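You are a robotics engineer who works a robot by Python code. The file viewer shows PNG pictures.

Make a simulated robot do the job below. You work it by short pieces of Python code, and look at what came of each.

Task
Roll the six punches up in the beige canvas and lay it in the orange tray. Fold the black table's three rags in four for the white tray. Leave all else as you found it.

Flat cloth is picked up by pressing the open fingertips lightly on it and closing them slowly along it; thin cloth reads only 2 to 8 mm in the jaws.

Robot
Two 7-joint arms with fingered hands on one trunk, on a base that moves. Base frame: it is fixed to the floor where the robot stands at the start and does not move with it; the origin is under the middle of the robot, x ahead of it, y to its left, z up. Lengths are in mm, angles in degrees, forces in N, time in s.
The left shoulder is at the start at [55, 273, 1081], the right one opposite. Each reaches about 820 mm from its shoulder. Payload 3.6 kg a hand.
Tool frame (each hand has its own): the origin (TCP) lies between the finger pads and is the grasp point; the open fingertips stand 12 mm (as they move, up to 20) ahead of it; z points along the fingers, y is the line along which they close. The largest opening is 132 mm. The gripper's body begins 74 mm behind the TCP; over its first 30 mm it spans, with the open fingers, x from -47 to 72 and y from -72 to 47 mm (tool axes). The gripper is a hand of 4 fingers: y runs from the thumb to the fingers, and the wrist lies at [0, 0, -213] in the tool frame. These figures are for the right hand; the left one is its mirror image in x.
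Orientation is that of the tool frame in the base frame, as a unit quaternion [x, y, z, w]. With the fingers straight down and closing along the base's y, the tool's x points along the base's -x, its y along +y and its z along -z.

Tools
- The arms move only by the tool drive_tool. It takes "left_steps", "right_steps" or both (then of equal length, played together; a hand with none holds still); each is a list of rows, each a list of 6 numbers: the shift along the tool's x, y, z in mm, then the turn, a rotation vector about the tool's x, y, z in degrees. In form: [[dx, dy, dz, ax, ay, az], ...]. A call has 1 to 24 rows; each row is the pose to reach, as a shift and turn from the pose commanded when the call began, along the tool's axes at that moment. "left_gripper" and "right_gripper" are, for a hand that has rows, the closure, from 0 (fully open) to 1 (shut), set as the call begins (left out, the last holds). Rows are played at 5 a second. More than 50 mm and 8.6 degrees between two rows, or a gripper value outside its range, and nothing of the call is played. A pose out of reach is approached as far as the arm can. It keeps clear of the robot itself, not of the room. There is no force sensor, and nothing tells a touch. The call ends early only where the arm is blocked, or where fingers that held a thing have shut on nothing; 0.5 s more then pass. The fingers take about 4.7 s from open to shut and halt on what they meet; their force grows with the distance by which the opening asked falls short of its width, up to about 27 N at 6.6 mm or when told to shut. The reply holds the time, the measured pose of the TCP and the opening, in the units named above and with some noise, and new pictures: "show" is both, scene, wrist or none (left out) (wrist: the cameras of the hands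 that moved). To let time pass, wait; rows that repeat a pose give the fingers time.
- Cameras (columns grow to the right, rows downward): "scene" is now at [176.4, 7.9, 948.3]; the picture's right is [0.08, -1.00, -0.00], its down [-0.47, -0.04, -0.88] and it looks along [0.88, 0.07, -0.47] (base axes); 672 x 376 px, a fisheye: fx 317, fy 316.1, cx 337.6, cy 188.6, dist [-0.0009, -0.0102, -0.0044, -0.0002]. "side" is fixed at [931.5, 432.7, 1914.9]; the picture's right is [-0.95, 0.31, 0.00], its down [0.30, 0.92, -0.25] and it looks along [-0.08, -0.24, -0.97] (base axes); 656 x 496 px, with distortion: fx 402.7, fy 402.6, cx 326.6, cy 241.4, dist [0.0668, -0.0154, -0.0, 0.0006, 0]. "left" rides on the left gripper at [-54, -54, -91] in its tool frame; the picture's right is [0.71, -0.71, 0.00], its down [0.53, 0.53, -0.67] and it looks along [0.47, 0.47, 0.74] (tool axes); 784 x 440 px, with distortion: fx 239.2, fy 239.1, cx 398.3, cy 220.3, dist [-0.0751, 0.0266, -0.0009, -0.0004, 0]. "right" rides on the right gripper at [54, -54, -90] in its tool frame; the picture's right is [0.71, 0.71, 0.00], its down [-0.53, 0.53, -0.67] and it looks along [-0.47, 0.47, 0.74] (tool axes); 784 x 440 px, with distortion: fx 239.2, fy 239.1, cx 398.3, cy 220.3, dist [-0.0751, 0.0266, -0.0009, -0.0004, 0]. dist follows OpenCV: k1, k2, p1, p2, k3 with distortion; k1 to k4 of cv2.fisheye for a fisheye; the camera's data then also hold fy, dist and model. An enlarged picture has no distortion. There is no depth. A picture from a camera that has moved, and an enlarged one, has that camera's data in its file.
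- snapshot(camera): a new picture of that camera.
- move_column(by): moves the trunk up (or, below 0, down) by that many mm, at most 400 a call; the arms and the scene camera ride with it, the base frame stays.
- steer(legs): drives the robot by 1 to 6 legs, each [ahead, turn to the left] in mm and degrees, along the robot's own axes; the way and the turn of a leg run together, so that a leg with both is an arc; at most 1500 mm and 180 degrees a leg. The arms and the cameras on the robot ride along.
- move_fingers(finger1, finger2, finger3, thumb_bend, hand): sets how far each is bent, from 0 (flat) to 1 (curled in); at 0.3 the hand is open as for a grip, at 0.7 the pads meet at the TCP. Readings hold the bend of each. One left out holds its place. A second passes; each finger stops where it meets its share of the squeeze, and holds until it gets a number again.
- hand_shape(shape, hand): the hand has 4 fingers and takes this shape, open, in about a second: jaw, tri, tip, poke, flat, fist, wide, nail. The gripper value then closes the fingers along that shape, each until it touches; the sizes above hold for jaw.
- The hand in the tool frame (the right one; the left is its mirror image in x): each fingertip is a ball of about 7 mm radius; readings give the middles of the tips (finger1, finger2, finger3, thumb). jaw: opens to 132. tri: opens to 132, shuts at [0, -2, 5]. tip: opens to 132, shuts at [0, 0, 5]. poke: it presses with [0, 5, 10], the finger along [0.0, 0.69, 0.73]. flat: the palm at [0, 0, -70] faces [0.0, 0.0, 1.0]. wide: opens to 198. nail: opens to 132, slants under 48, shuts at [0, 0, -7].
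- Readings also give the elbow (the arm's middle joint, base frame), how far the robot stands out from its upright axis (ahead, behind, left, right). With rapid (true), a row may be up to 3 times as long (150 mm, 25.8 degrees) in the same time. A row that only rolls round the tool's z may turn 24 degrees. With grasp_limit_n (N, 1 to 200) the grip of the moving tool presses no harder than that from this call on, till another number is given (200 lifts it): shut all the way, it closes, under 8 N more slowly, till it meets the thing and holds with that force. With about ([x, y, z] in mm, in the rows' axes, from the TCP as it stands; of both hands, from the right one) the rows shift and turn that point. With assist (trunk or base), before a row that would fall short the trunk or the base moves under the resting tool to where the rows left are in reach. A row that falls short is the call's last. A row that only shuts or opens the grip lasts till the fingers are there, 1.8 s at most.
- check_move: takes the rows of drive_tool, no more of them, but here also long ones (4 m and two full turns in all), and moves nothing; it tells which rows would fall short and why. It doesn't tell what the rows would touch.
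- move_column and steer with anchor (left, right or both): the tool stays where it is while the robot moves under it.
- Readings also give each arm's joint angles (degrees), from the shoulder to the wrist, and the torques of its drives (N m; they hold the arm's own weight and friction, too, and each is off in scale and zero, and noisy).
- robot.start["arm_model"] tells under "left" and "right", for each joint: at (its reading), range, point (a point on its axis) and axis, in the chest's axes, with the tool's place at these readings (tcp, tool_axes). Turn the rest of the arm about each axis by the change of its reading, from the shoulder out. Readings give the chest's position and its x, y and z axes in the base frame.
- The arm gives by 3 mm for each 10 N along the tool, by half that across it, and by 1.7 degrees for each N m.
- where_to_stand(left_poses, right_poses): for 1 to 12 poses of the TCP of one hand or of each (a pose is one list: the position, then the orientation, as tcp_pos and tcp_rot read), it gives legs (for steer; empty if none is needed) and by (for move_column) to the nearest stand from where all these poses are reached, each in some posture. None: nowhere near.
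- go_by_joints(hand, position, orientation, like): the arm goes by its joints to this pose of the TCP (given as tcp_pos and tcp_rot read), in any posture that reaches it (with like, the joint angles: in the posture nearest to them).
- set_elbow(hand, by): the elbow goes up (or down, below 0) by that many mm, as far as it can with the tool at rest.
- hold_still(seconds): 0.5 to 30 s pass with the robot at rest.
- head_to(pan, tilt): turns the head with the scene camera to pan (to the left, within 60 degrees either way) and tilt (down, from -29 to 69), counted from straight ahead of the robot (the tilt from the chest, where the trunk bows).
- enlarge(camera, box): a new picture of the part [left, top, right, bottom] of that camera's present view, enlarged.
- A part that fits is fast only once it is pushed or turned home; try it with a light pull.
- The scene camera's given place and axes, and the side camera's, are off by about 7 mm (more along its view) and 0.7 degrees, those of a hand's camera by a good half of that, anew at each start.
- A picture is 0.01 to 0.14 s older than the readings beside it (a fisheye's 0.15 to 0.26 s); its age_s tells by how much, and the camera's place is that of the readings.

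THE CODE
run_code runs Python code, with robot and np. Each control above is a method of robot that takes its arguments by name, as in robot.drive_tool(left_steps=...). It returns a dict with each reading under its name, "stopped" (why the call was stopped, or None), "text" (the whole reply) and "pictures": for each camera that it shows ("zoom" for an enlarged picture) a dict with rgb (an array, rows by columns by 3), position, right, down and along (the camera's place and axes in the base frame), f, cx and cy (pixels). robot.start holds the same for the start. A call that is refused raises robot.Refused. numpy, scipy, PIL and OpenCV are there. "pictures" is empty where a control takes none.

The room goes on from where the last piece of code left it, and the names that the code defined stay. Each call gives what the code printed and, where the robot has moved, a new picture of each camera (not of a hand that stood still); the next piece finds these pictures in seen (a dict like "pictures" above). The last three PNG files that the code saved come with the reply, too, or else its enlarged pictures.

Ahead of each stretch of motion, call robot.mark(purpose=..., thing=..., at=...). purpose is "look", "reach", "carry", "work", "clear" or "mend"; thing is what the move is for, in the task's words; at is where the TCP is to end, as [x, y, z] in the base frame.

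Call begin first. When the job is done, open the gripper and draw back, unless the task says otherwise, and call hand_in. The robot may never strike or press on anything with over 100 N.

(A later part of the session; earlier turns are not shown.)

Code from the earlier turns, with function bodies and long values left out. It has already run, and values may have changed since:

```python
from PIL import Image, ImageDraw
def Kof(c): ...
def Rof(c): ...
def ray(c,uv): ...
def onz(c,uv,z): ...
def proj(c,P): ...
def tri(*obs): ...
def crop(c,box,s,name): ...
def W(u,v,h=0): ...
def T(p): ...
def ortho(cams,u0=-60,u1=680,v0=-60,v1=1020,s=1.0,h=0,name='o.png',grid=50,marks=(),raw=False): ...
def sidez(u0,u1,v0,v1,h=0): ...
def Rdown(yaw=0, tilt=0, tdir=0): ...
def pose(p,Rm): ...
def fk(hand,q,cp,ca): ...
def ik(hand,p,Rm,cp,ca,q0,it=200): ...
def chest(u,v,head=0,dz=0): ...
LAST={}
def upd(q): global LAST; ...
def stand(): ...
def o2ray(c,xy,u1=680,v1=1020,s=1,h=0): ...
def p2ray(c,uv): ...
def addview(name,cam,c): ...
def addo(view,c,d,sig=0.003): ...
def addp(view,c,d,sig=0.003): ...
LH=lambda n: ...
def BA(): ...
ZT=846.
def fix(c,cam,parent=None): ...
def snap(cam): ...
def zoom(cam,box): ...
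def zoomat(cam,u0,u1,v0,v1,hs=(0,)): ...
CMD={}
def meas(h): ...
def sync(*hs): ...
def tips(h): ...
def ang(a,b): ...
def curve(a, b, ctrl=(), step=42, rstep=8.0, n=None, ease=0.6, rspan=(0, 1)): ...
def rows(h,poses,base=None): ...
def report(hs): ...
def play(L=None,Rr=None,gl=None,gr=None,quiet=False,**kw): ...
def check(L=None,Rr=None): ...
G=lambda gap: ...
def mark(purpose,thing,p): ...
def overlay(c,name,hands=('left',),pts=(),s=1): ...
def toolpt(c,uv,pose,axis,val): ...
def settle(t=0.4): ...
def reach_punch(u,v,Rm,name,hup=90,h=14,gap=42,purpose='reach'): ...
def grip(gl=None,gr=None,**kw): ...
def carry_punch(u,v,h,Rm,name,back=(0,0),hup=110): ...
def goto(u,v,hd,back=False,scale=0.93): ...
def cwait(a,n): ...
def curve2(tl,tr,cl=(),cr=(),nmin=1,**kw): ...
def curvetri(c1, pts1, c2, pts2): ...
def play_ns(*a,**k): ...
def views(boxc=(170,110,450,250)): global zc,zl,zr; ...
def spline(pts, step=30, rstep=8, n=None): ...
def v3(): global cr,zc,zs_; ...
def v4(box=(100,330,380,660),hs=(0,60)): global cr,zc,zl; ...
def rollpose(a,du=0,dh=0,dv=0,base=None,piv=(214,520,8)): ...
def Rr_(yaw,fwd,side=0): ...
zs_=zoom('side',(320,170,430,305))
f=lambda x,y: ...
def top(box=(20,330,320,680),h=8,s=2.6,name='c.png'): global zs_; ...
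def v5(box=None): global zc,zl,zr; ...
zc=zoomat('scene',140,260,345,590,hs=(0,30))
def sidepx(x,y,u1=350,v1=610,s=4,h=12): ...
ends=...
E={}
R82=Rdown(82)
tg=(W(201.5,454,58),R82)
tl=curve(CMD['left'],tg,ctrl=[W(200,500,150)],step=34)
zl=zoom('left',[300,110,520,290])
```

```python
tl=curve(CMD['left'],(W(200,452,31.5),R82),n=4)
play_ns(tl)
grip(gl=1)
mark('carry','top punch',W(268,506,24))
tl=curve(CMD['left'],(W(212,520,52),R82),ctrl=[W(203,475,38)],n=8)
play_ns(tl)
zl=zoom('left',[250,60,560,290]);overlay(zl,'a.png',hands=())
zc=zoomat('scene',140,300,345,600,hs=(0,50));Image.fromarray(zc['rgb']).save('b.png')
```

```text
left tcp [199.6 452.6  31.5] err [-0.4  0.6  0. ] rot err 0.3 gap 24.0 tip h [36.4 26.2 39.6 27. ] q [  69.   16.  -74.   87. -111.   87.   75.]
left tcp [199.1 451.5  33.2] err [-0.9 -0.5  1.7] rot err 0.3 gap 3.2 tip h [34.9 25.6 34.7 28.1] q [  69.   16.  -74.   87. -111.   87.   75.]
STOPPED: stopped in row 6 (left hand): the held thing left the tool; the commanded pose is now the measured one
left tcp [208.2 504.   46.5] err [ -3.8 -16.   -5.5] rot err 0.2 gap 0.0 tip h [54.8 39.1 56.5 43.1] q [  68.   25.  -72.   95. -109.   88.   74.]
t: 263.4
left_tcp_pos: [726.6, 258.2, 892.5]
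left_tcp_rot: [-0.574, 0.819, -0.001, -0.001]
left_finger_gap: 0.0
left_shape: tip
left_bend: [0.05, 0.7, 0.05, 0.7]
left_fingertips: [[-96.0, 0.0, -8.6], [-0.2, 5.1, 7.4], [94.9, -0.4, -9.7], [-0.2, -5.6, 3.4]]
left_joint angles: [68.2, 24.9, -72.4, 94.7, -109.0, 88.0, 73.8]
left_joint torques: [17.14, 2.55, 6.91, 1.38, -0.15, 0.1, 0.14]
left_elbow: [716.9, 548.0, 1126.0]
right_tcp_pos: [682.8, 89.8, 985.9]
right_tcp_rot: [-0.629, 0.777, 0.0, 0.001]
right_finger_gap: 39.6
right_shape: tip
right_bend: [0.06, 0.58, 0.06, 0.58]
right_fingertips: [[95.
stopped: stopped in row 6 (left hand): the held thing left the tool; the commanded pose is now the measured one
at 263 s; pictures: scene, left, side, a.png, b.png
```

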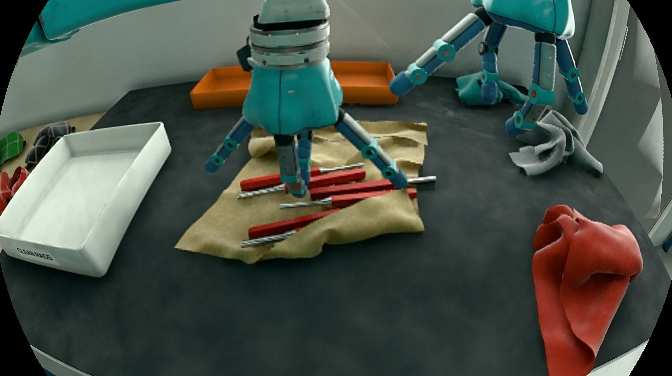

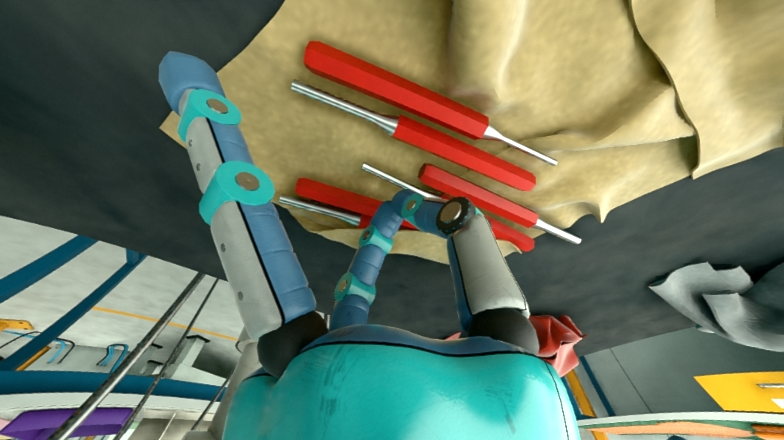

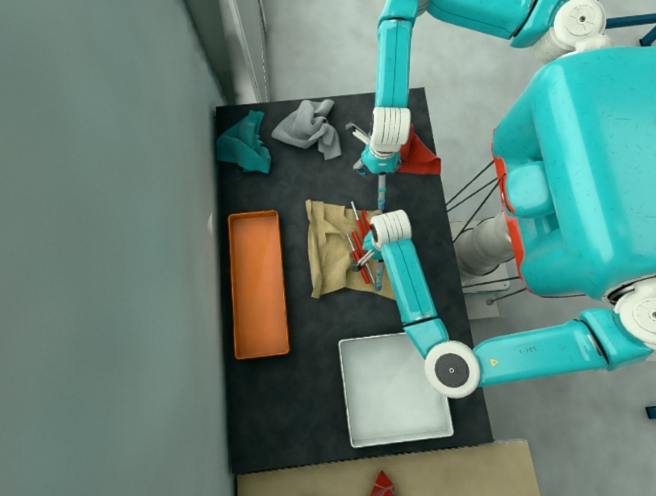

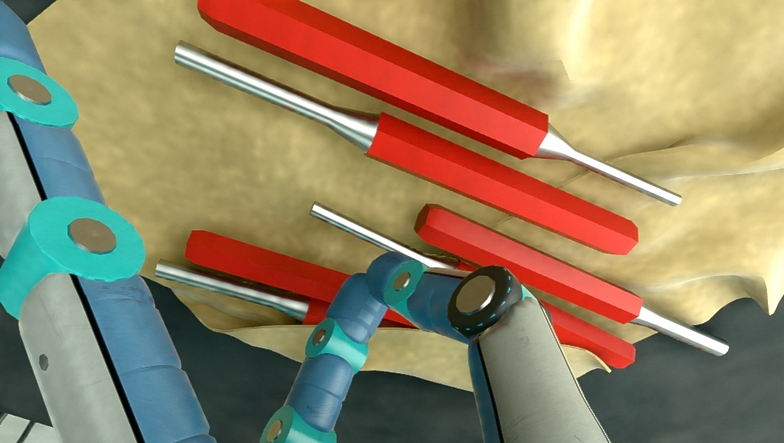

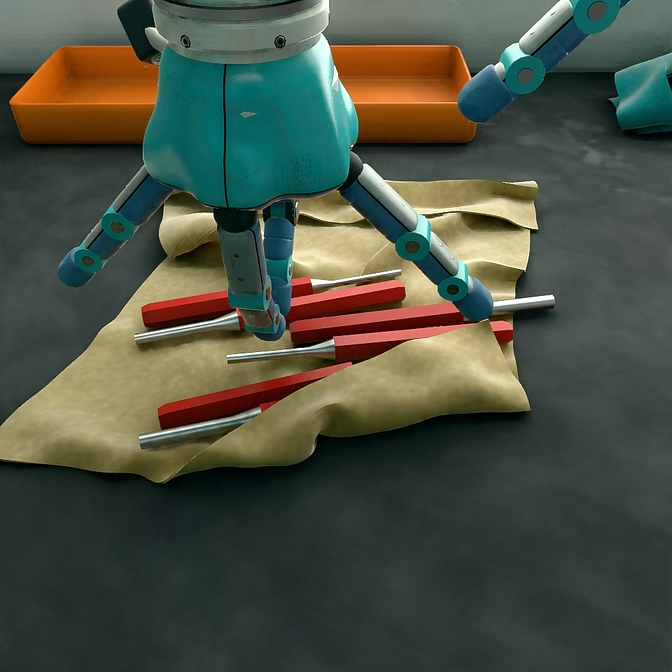

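```python
cl=snap('left');ortho([cl,zl],110,350,330,640,3.4,12,'a.png',grid=20)
ortho(zc,110,350,330,640,3.4,9,'b.png',grid=20)
cr=zoomat('right',150,290,340,470,hs=(0,20));Image.fromarray(cr['rgb']).save('c.png')
```

```text
at 263 s; pictures: a.png, b.png, c.png
```

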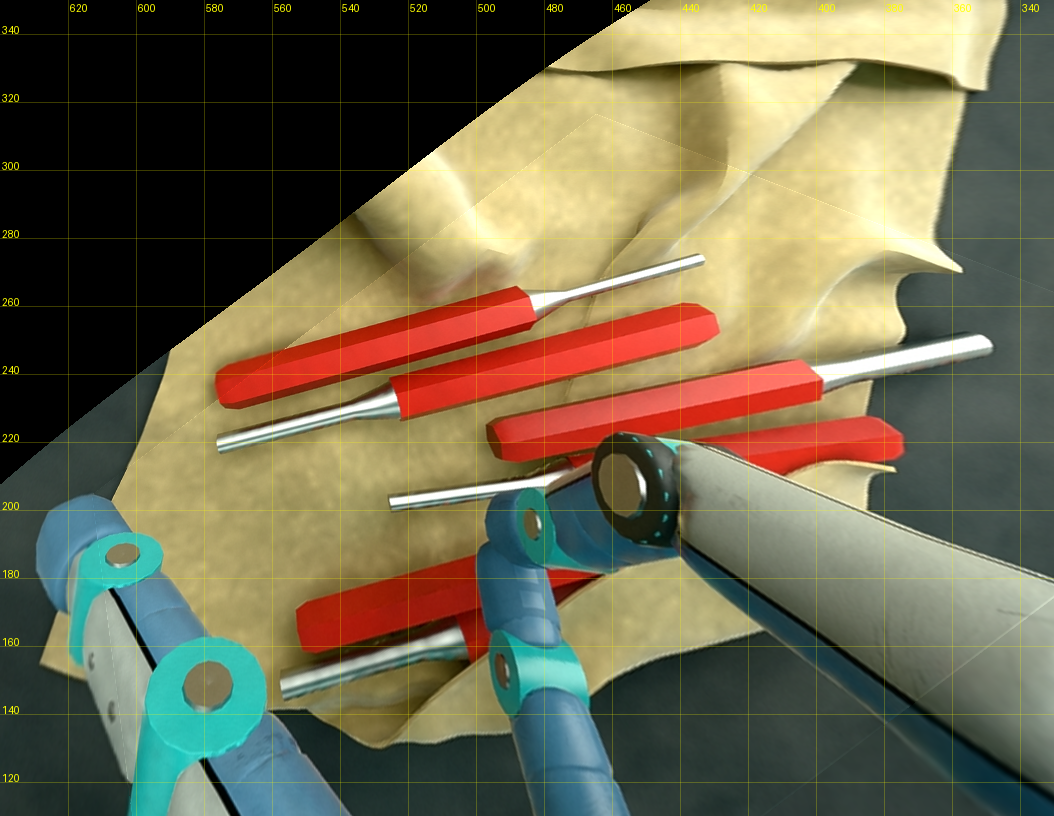

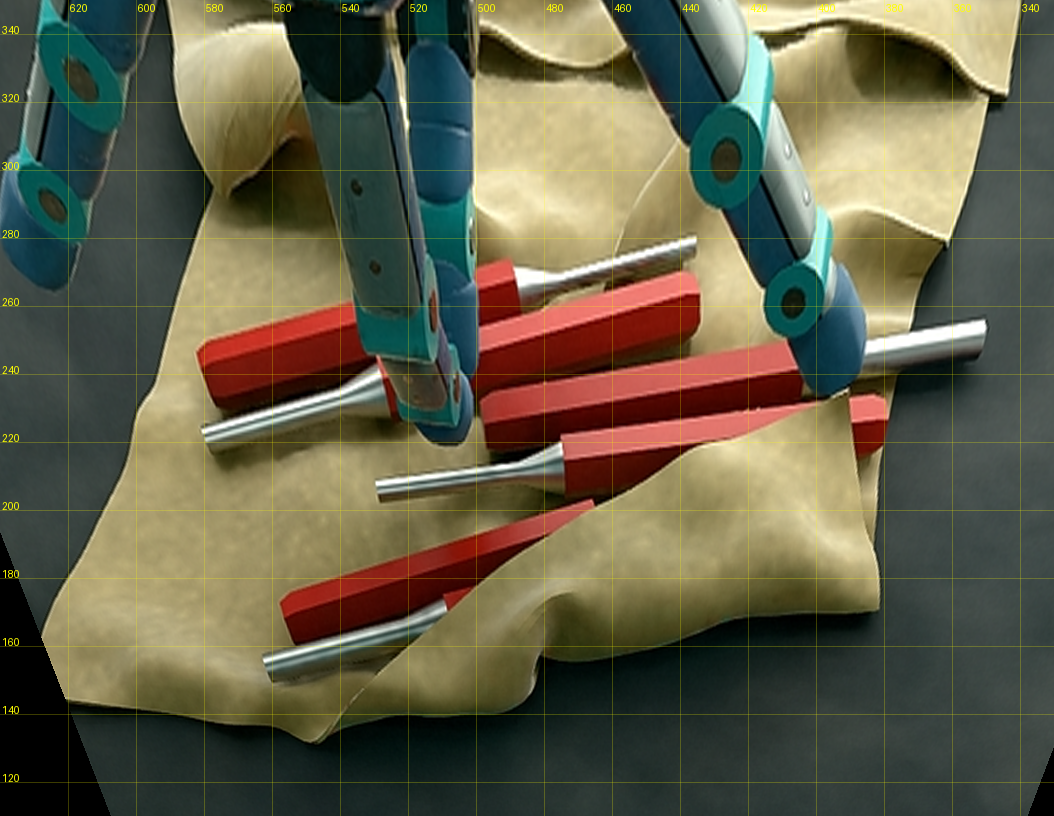

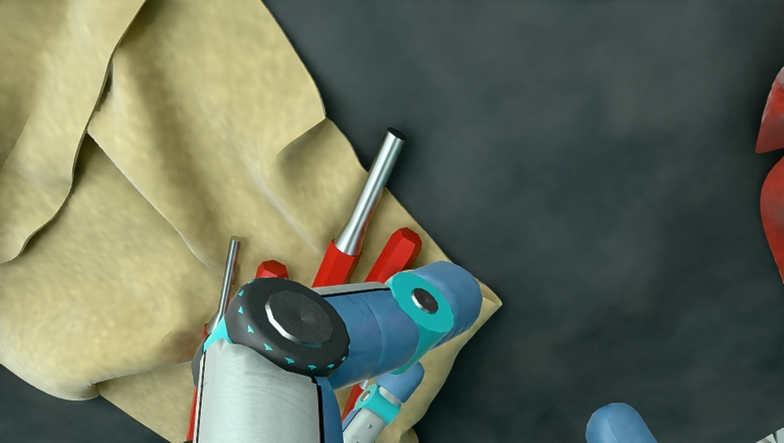

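```python
R96=Rdown(96)
mark('mend','shifted punch',W(204,512,15))
tl=curve(CMD['left'],(W(204,512,15.5),R96),ctrl=[W(204,512,42)],n=6)
play_ns(tl,gl=G(15))
grip(gl=1,grasp_limit_n=12)
print(LAST['left_finger_gap'])
if LAST['left_finger_gap']>2:
    mark('carry','shifted punch',W(203,560,18))
    play_ns(curve(CMD['left'],(W(203,560,18.5),Rdown(93)),ctrl=[W(204,515,19)],n=8))
zl=zoom('left',[250,60,560,290]);overlay(zl,'a.png',hands=())
zc=zoomat('scene',140,300,345,600,hs=(0,50));Image.fromarray(zc['rgb']).save('b.png')
```

```text
left tcp [204.2 511.5  17.8] err [ 0.2 -0.5  2.3] rot err 0.2 gap 14.4 tip h [25.6 12.4 26.2 13.2] q [  64.   25.  -73.   94. -113.   87.   86.]
left tcp [202.3 511.4  17.7] err [-1.7 -0.6  2.2] rot err 0.3 gap 0.4 tip h [18.3 12.9 20.3 13. ] q [  64.   25.  -73.   94. -113.   87.   87.]
0.4
at 267 s; pictures: scene, left, side, a.png, b.png
```

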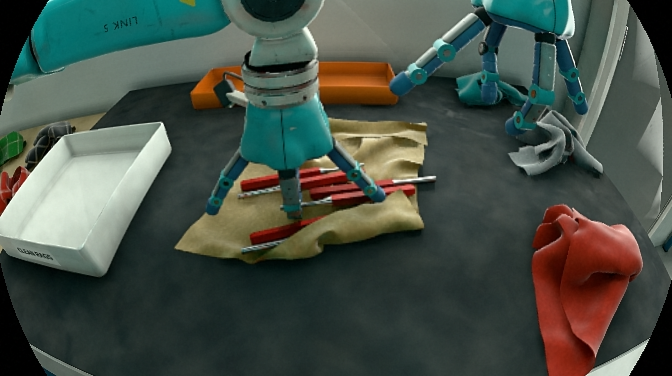

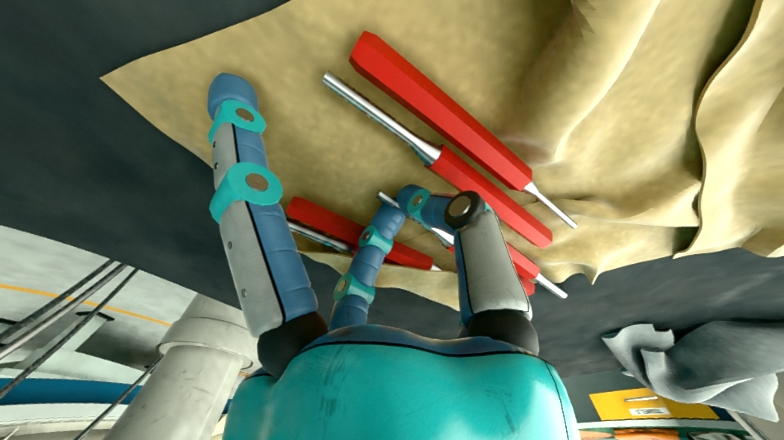

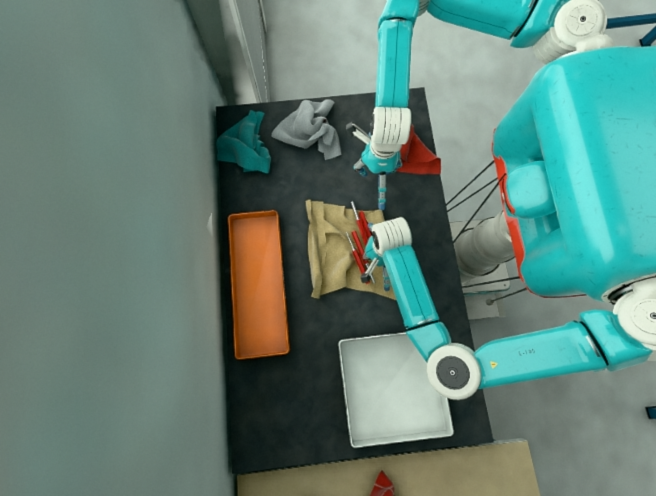

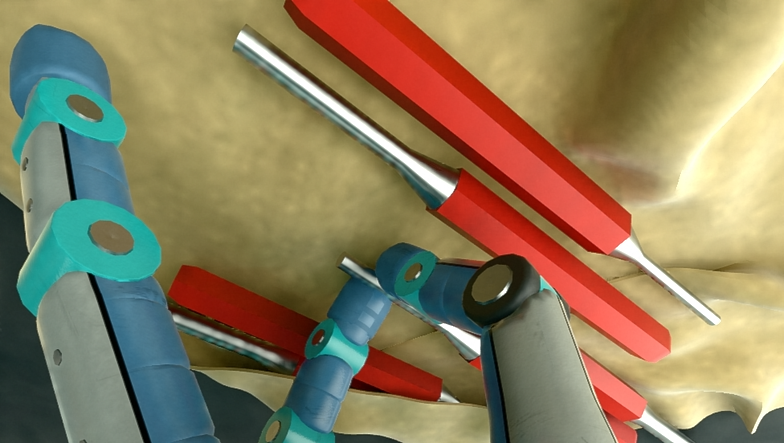

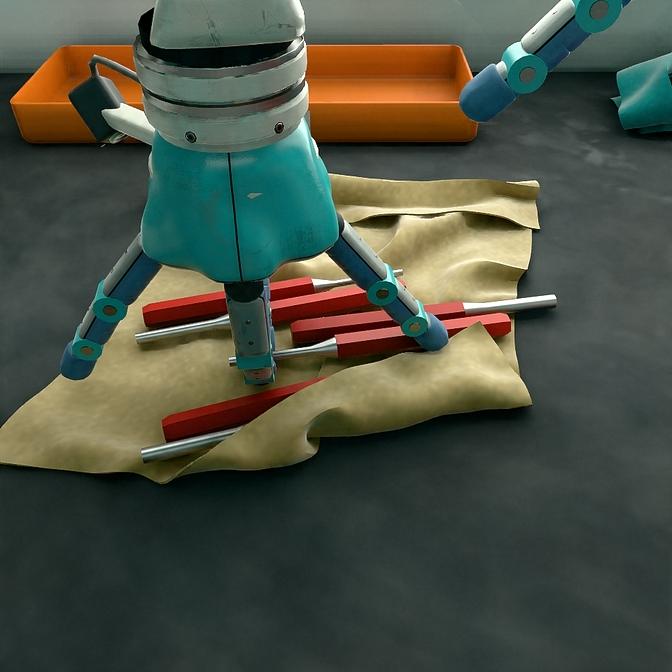

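```python
mark('carry','shifted punch',W(204,560,22))
play_ns(curve(CMD['left'],(W(204,560,24),Rdown(93)),ctrl=[W(204,512,29),W(204,530,28)],n=9))
zl=zoom('left',[250,60,560,290]);overlay(zl,'a.png',hands=())
zc=zoomat('scene',140,300,345,600,hs=(0,50));Image.fromarray(zc['rgb']).save('b.png')
cr=zoomat('right',150,290,340,470,hs=(0,20));Image.fromarray(cr['rgb']).save('c.png')
```

```text
left tcp [203.6 560.1  23.8] err [-0.4  0.1 -0.2] rot err 0.4 gap 0.4 tip h [20.  19.  23.9 19. ] q [  63.   33.  -72.  101. -111.   86.   82.]
at 269 s; pictures: scene, left, side, a.png, b.png, c.png
```

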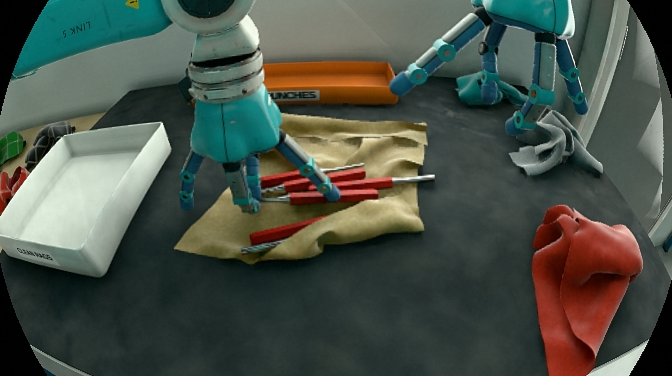

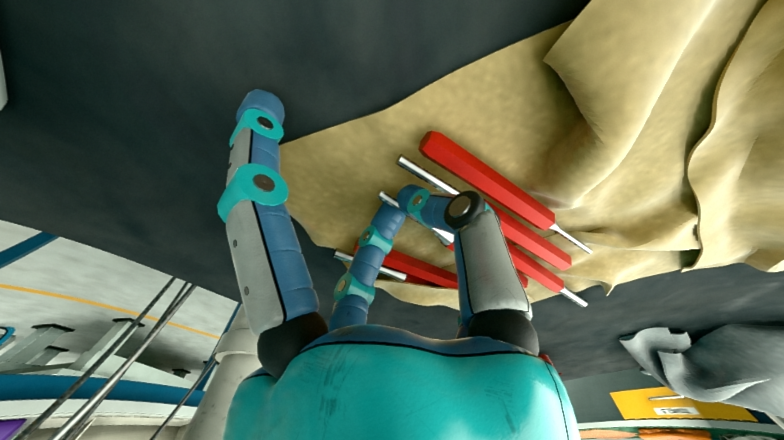

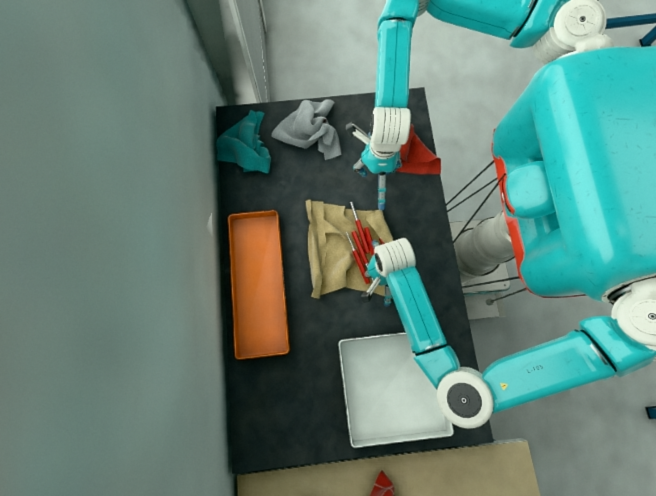

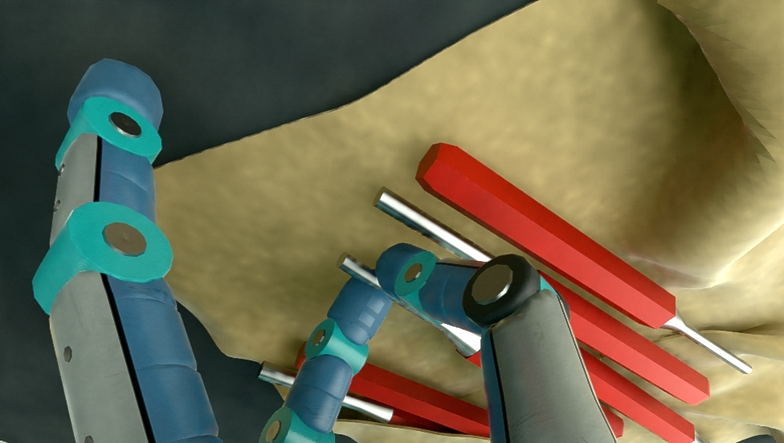

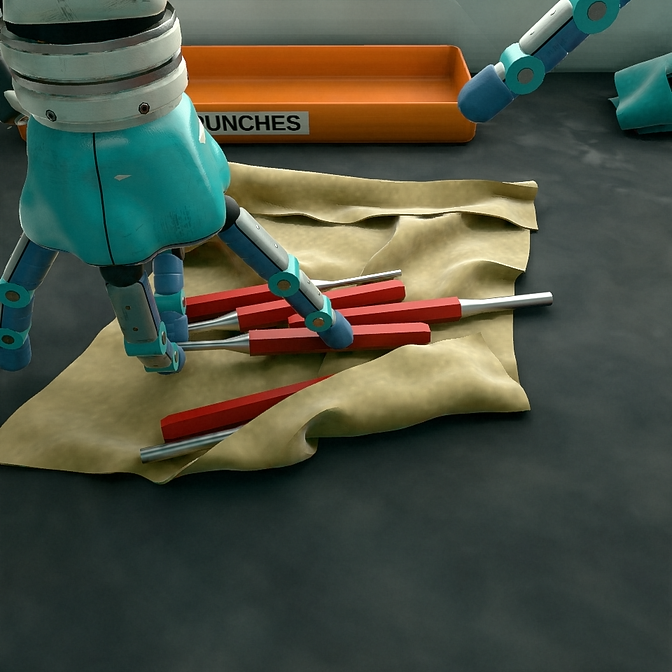

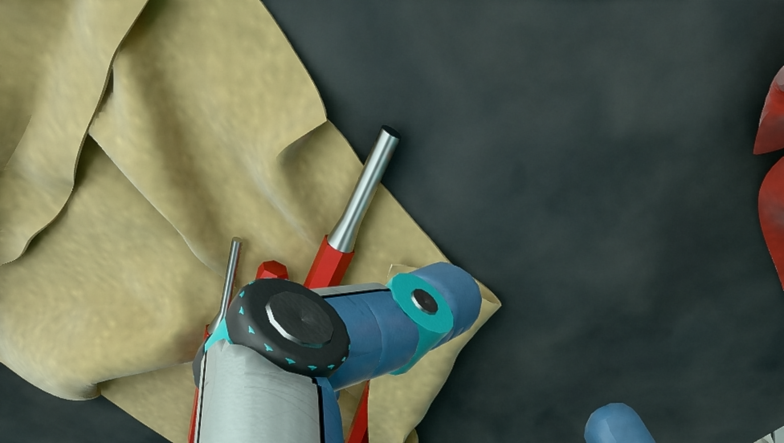

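```python
for px in [(390,133),(340,248)]: print([T(onz(cr,px,ZT+h)).round(1) for h in (8,12)])
mark('clear','shifted punch',W(204,560,19))
play_ns([(W(204,560,21),Rdown(93)),(W(204,560,19),Rdown(93))])
play_ns([CMD['left']]*3,gl=G(13),grasp_limit_n=200)
R102=Rdown(102)
tL=(W(165,640,110),Rdown(90));tR=(W(248,372,48),R102)
tl,tr=curve2(tL,tR,cl=[W(204,562,100)],cr=[W(240,360,130)],step=24,nmin=8)
check(tl,tr)
mark('reach','shifted punch',W(248,372,14))
play_ns(tl,tr,gr=G(20))
zr=zoom('right',[260,90,500,290]);overlay(zr,'a.png',hands=('right',))
ortho(zr,200,300,330,440,7,11,'b.png',grid=10,marks=[T(p) for p in tips('right')])
```

```text
[array([256.8, 359.6,   8. ]), array([256.7, 358. ,  12. ])]
[array([245.8, 415.3,   8. ]), array([246. , 412.8,  12. ])]
left tcp [203.9 559.4  19.7] err [-0.1 -0.6  0.7] rot err 0.4 gap 0.4 tip h [15.9 14.9 18.9 14.9] q [  62.   33.  -72.  100. -112.   86.   82.]
left tcp [203.7 559.4  19.2] err [-0.3 -0.6  0.2] rot err 0.4 gap 13.6 tip h [25.7 14.5 26.3 13.8] q [  62.   33.  -73.  100. -112.   86.   82.]
every row is in reach
left fingertips at the last pose, as now bent (base frame): [[731.0, 492.0, 963.0], [700.0, 403.0, 951.0], [693.0, 308.0, 963.0], [725.0, 398.0, 951.0]]
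right fingertips at the last pose, as now bent (base frame): [[738.0, 26.0, 902.0], [711.0, 121.0, 889.0], [738.0, 216.0, 903.0], [765.0, 121.0, 889.0]]
left tcp [164.6 639.5 110. ] err [-0.4 -0.5  0. ] rot err 0.5 gap 13.6 tip h [115.6 105.2 117.4 104.7] q [  64.   52.  -64.  123. -102.   92.   82.]
right tcp [248.7 371.6  47.9] err [ 0.7 -0.4 -0.1] rot err 0.5 gap 19.2 tip h [52.8 42.4 56.5 42.7] q [ 78.  33. -85.  91. -97.  75.  62.]
at 274 s; pictures: scene, right, left, side, a.png, b.png
```

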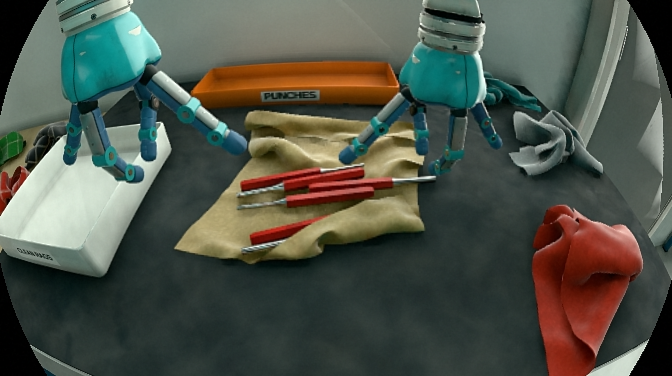

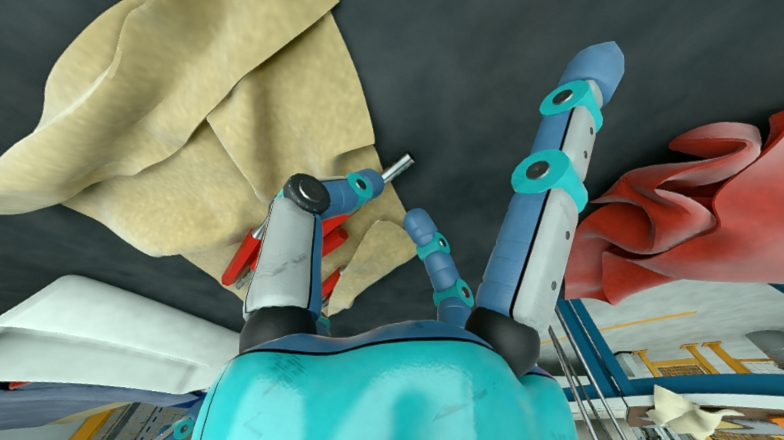

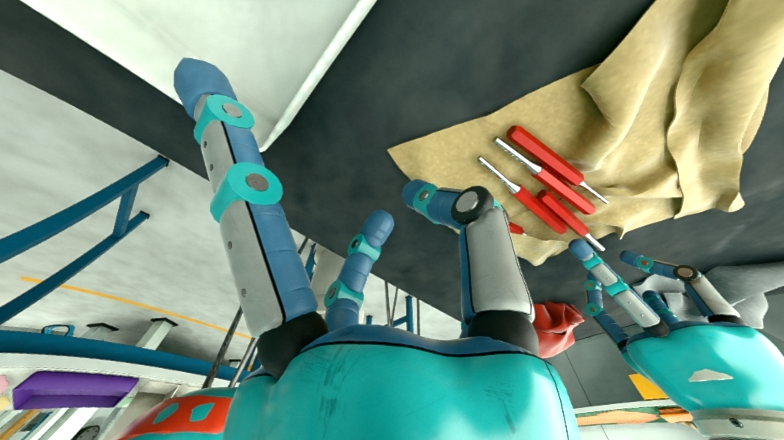

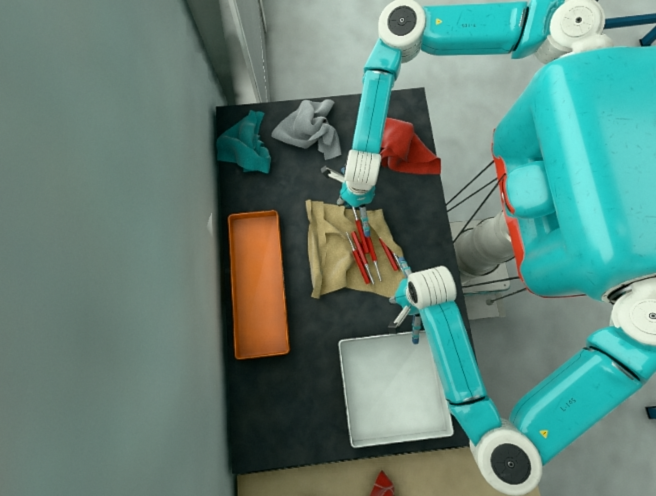

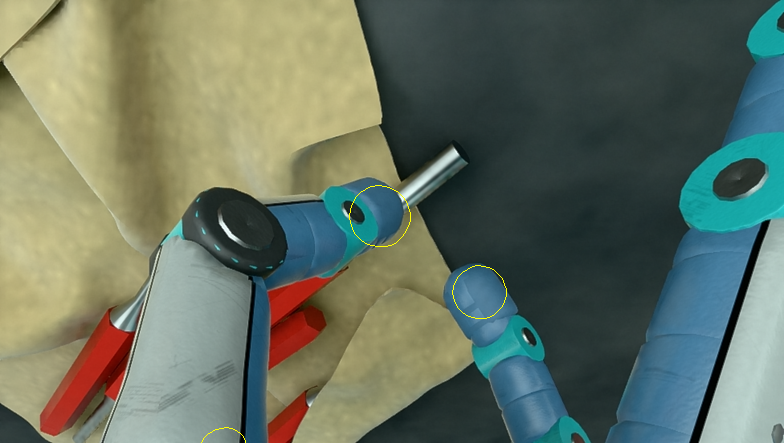

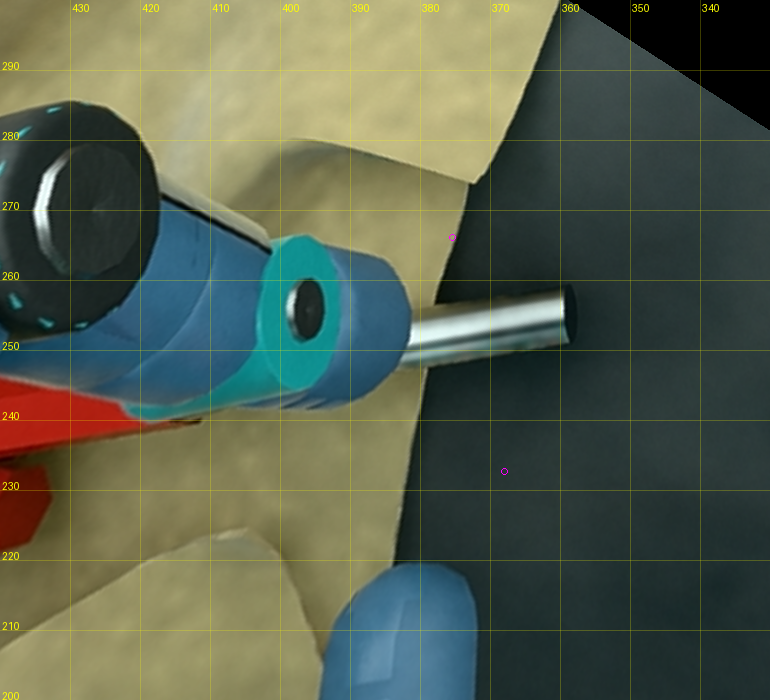

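```python
play_ns(Rr=curve(CMD['right'],(W(253,368,15),R102),ctrl=[W(253,368,35)],n=5))
grip(gr=1,grasp_limit_n=12)
if LAST['right_finger_gap']>1.5:
    mark('carry','shifted punch',W(244,425,21))
    play_ns(Rr=curve(CMD['right'],(W(244,425,22),R102),ctrl=[W(253,369,27),W(249,395,26)],n=9))
zr=zoom('right',[230,90,500,330]);overlay(zr,'a.png',hands=())
zl=zoomat('left',120,300,380,640,hs=(0,20));Image.fromarray(zl['rgb']).save('b.png')
zc=zoomat('scene',140,300,345,600,hs=(0,50));Image.fromarray(zc['rgb']).save('c.png')
```

```text
right tcp [252.8 368.8  16.2] err [-0.2  0.8  1.2] rot err 0.5 gap 19.6 tip h [21.1 10.7 24.8 10.8] q [ 76.  31. -87.  87. -99.  72.  60.]
right tcp [252.6 369.1  16.4] err [-0.4  1.1  1.4] rot err 0.7 gap 5.2 tip h [17.7 11.8 22.5 12.1] q [ 75.  31. -86.  87. -99.  72.  60.]
right tcp [244.6 425.   23.4] err [ 0.6 -0.   1.4] rot err 0.5 gap 3.2 tip h [21.3 20.  25.8 20.1] q [ 78.  23. -86.  82. -99.  74.  63.]
at 279 s; pictures: scene, right, side, a.png, b.png, c.png
```

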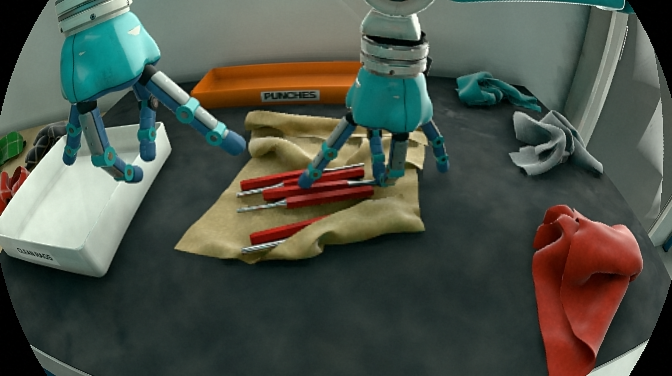

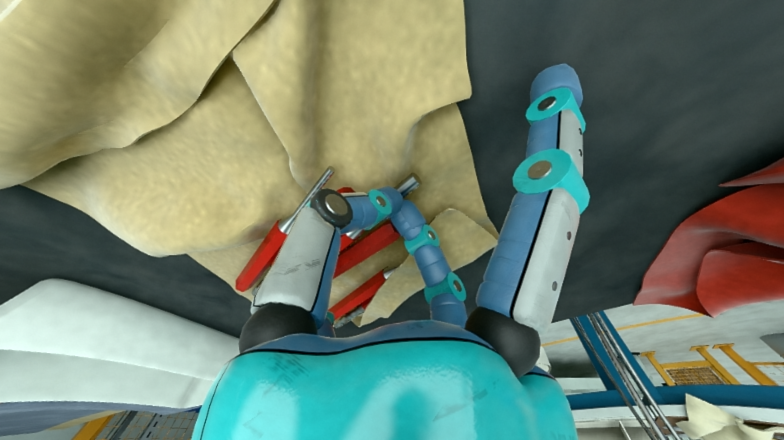

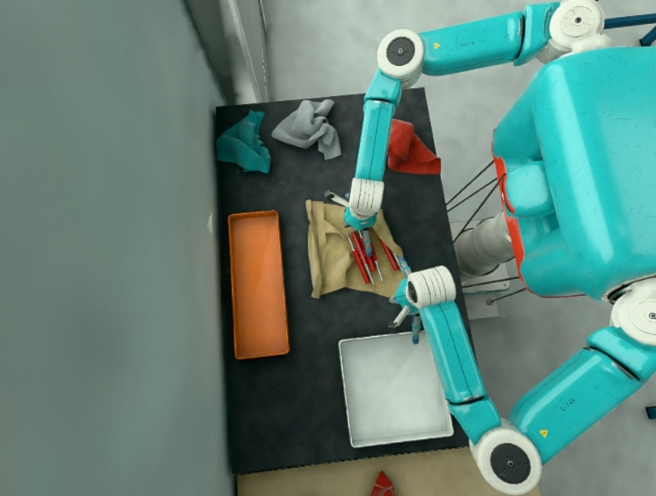

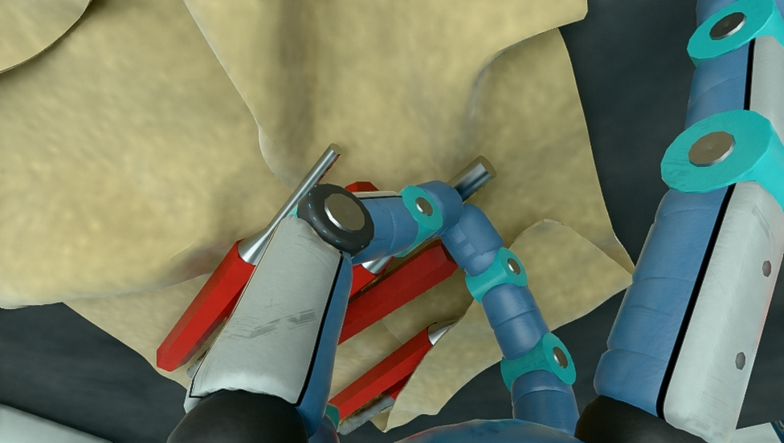

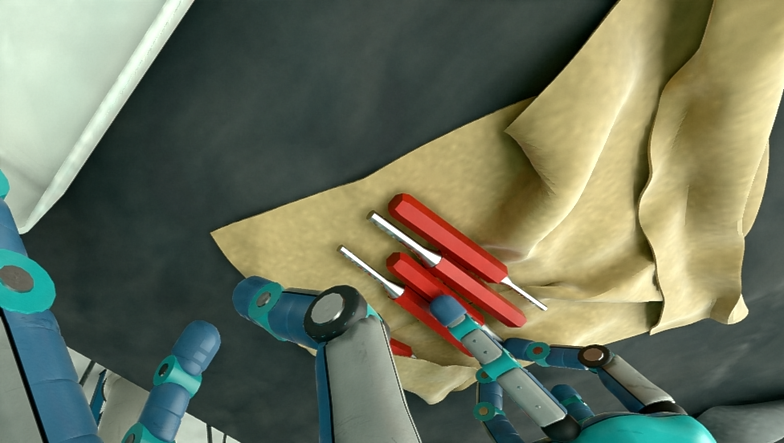

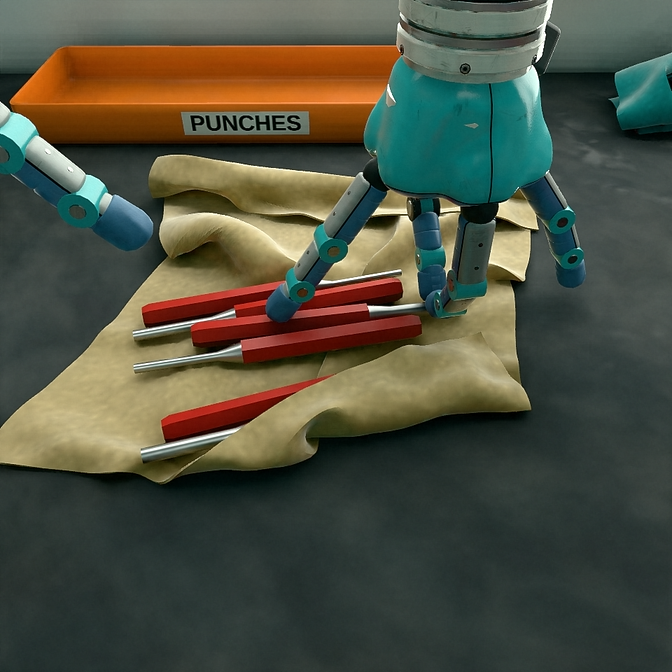

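```python
mark('clear','shifted punch',W(235,335,120))
play_ns(Rr=[(W(244,424,19.5),R102)])
play_ns(Rr=[CMD['right']]*3,gr=G(17),grasp_limit_n=200)
tL=(W(126,545,22),Rdown(84));tR=(W(235,330,125),Rdown(90))
tl,tr=curve2(tL,tR,cl=[W(130,560,110),W(124,545,60)],cr=[W(244,420,110)],step=24,nmin=8)
check(tl,tr)
mark('reach','near punches',tL[0])
play_ns(tl,tr,gl=G(6),gr=G(56))
mark('work','punches',W(198,543,21))
play_ns(curve(CMD['left'],(W(198,541,20.5),Rdown(84)),n=12))
zl=zoom('left',[200,40,600,290]);overlay(zl,'a.png',hands=())
zc=zoomat('scene',120,310,345,630,hs=(0,50));Image.fromarray(zc['rgb']).save('b.png')
cr=zoomat('right',120,310,340,600,hs=(0,20));Image.fromarray(cr['rgb']).save('c.png')
```

```text
right tcp [244.1 425.   21.9] err [0.1 1.  2.4] rot err 0.7 gap 2.8 tip h [19.8 17.9 24.7 18.6] q [ 77.  23. -86.  82. -99.  74.  63.]
right tcp [244.3 424.4  20. ] err [0.3 0.4 0.5] rot err 0.4 gap 16.8 tip h [27.3 13.9 26.2 15.5] q [ 77.  22. -86.  82. -99.  74.  63.]
every row is in reach
left fingertips at the last pose, as now bent (base frame): [[683.0, 404.0, 875.0], [642.0, 319.0, 863.0], [626.0, 226.0, 875.0], [667.0, 311.0, 863.0]]
right fingertips at the last pose, as now bent (base frame): [[697.0, -10.0, 979.0], [702.0, 86.0, 965.0], [736.0, 173.0, 977.0], [732.0, 79.0, 966.0]]
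left tcp [124.9 545.   21.9] err [-1.1 -0.  -0.1] rot err 0.4 gap 5.6 tip h [30.4 16.1 30.3 17.9] q [  61.   32.  -76.  115. -116.   89.   88.]
right tcp [235.  329.7 125.6] err [-0.  -0.3  0.6] rot err 0.2 gap 54.8 tip h [133.6 119.2 131.1 120.5] q [ 82.  44. -79. 103. -92.  82.  75.]
left tcp [197.7 540.9  21. ] err [-0.3 -0.1  0.5] rot err 0.4 gap 5.2 tip h [29.5 15.2 29.4 16.2] q [  64.   30.  -74.  100. -112.   86.   76.]
at 286 s; pictures: scene, right, left, side, a.png, b.png, c.png
```

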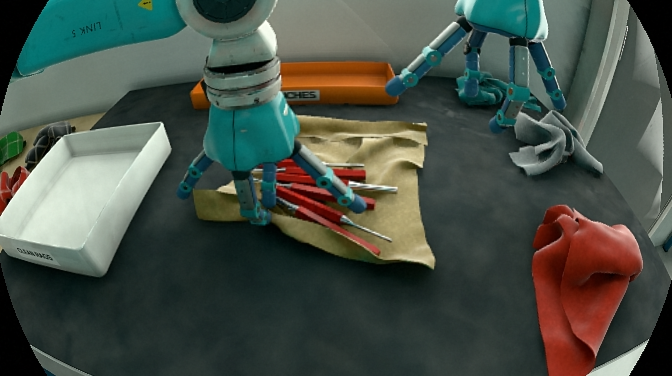

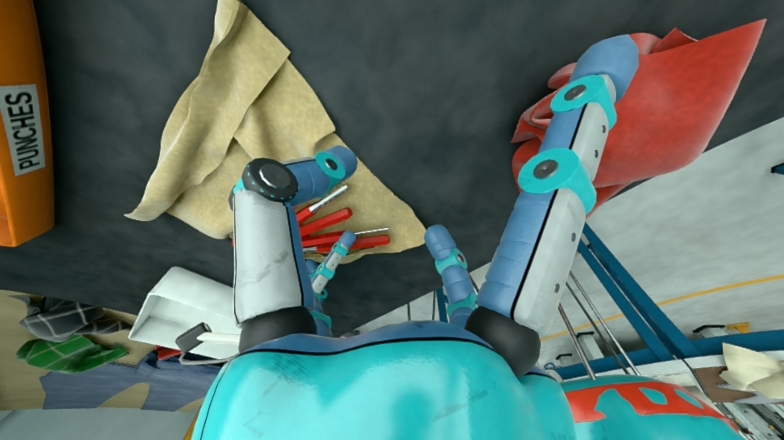

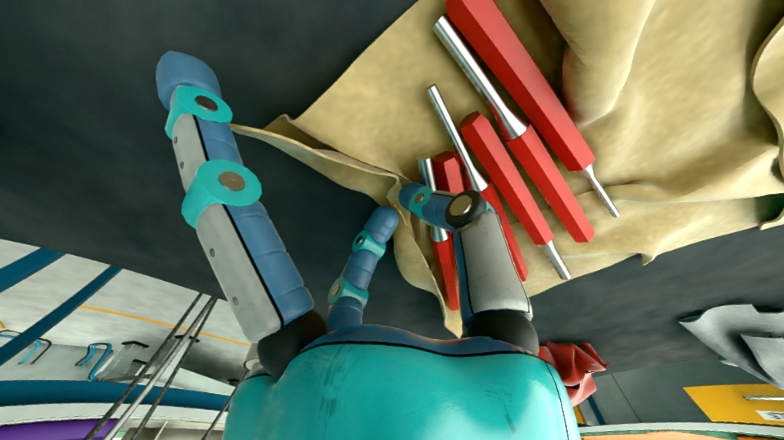

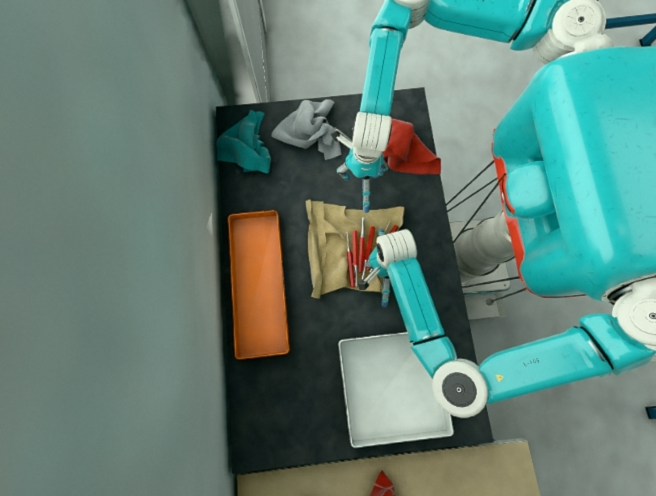

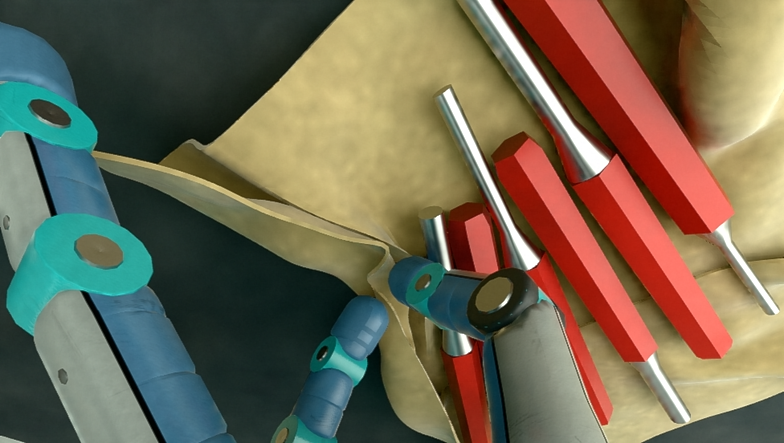

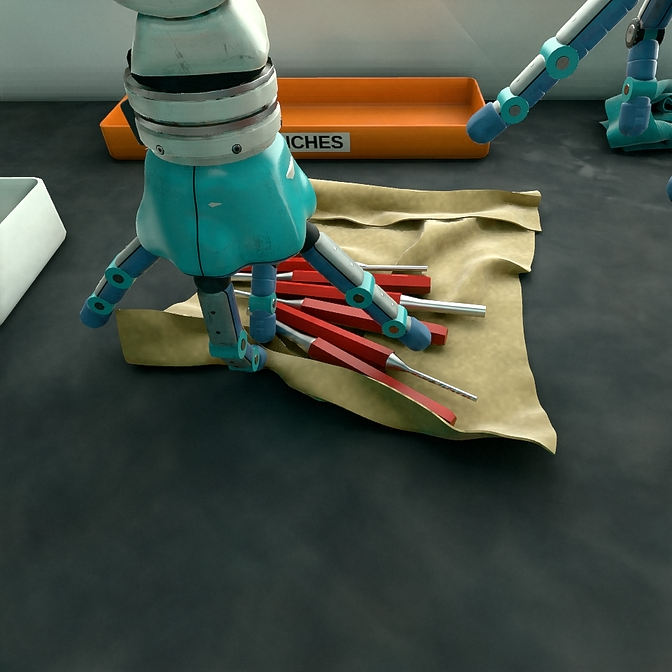

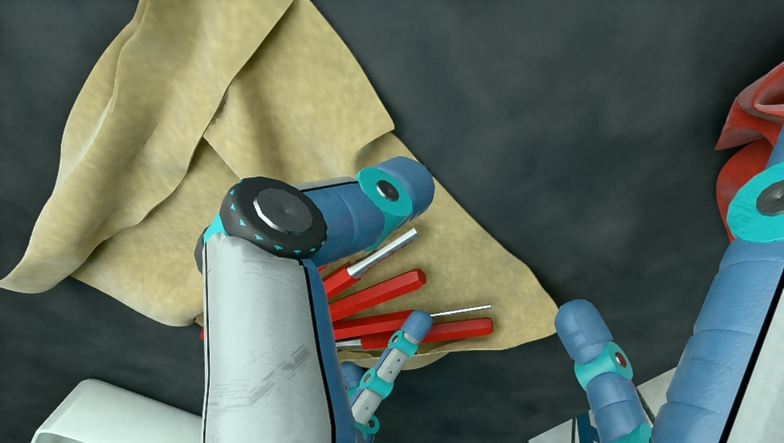

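```python
grip(gl=1)
mark('work','beige canvas',W(170,548,38))
play_ns(curve(CMD['left'],(W(168,548,40),Rdown(86)),ctrl=[W(190,543,30)],n=7))
zl=zoom('left',[200,40,600,290]);overlay(zl,'a.png',hands=())
zc=zoomat('scene',120,310,345,630,hs=(0,50));Image.fromarray(zc['rgb']).save('b.png')
cr=zoomat('right',100,260,340,560,hs=(0,30));Image.fromarray(cr['rgb']).save('c.png')
```

```text
left tcp [197.6 540.7  22.2] err [-0.4 -0.3  1.7] rot err 0.4 gap 0.0 tip h [23.8 13.1 23.5 16. ] q [  64.   30.  -74.  100. -112.   86.   76.]
left tcp [167.5 547.6  39.7] err [-0.5 -0.4 -0.3] rot err 0.2 gap 0.0 tip h [36.1 30.6 35.6 33.5] q [  63.   33.  -73.  109. -112.   89.   83.]
at 291 s; pictures: scene, left, side, a.png, b.png, c.png
```

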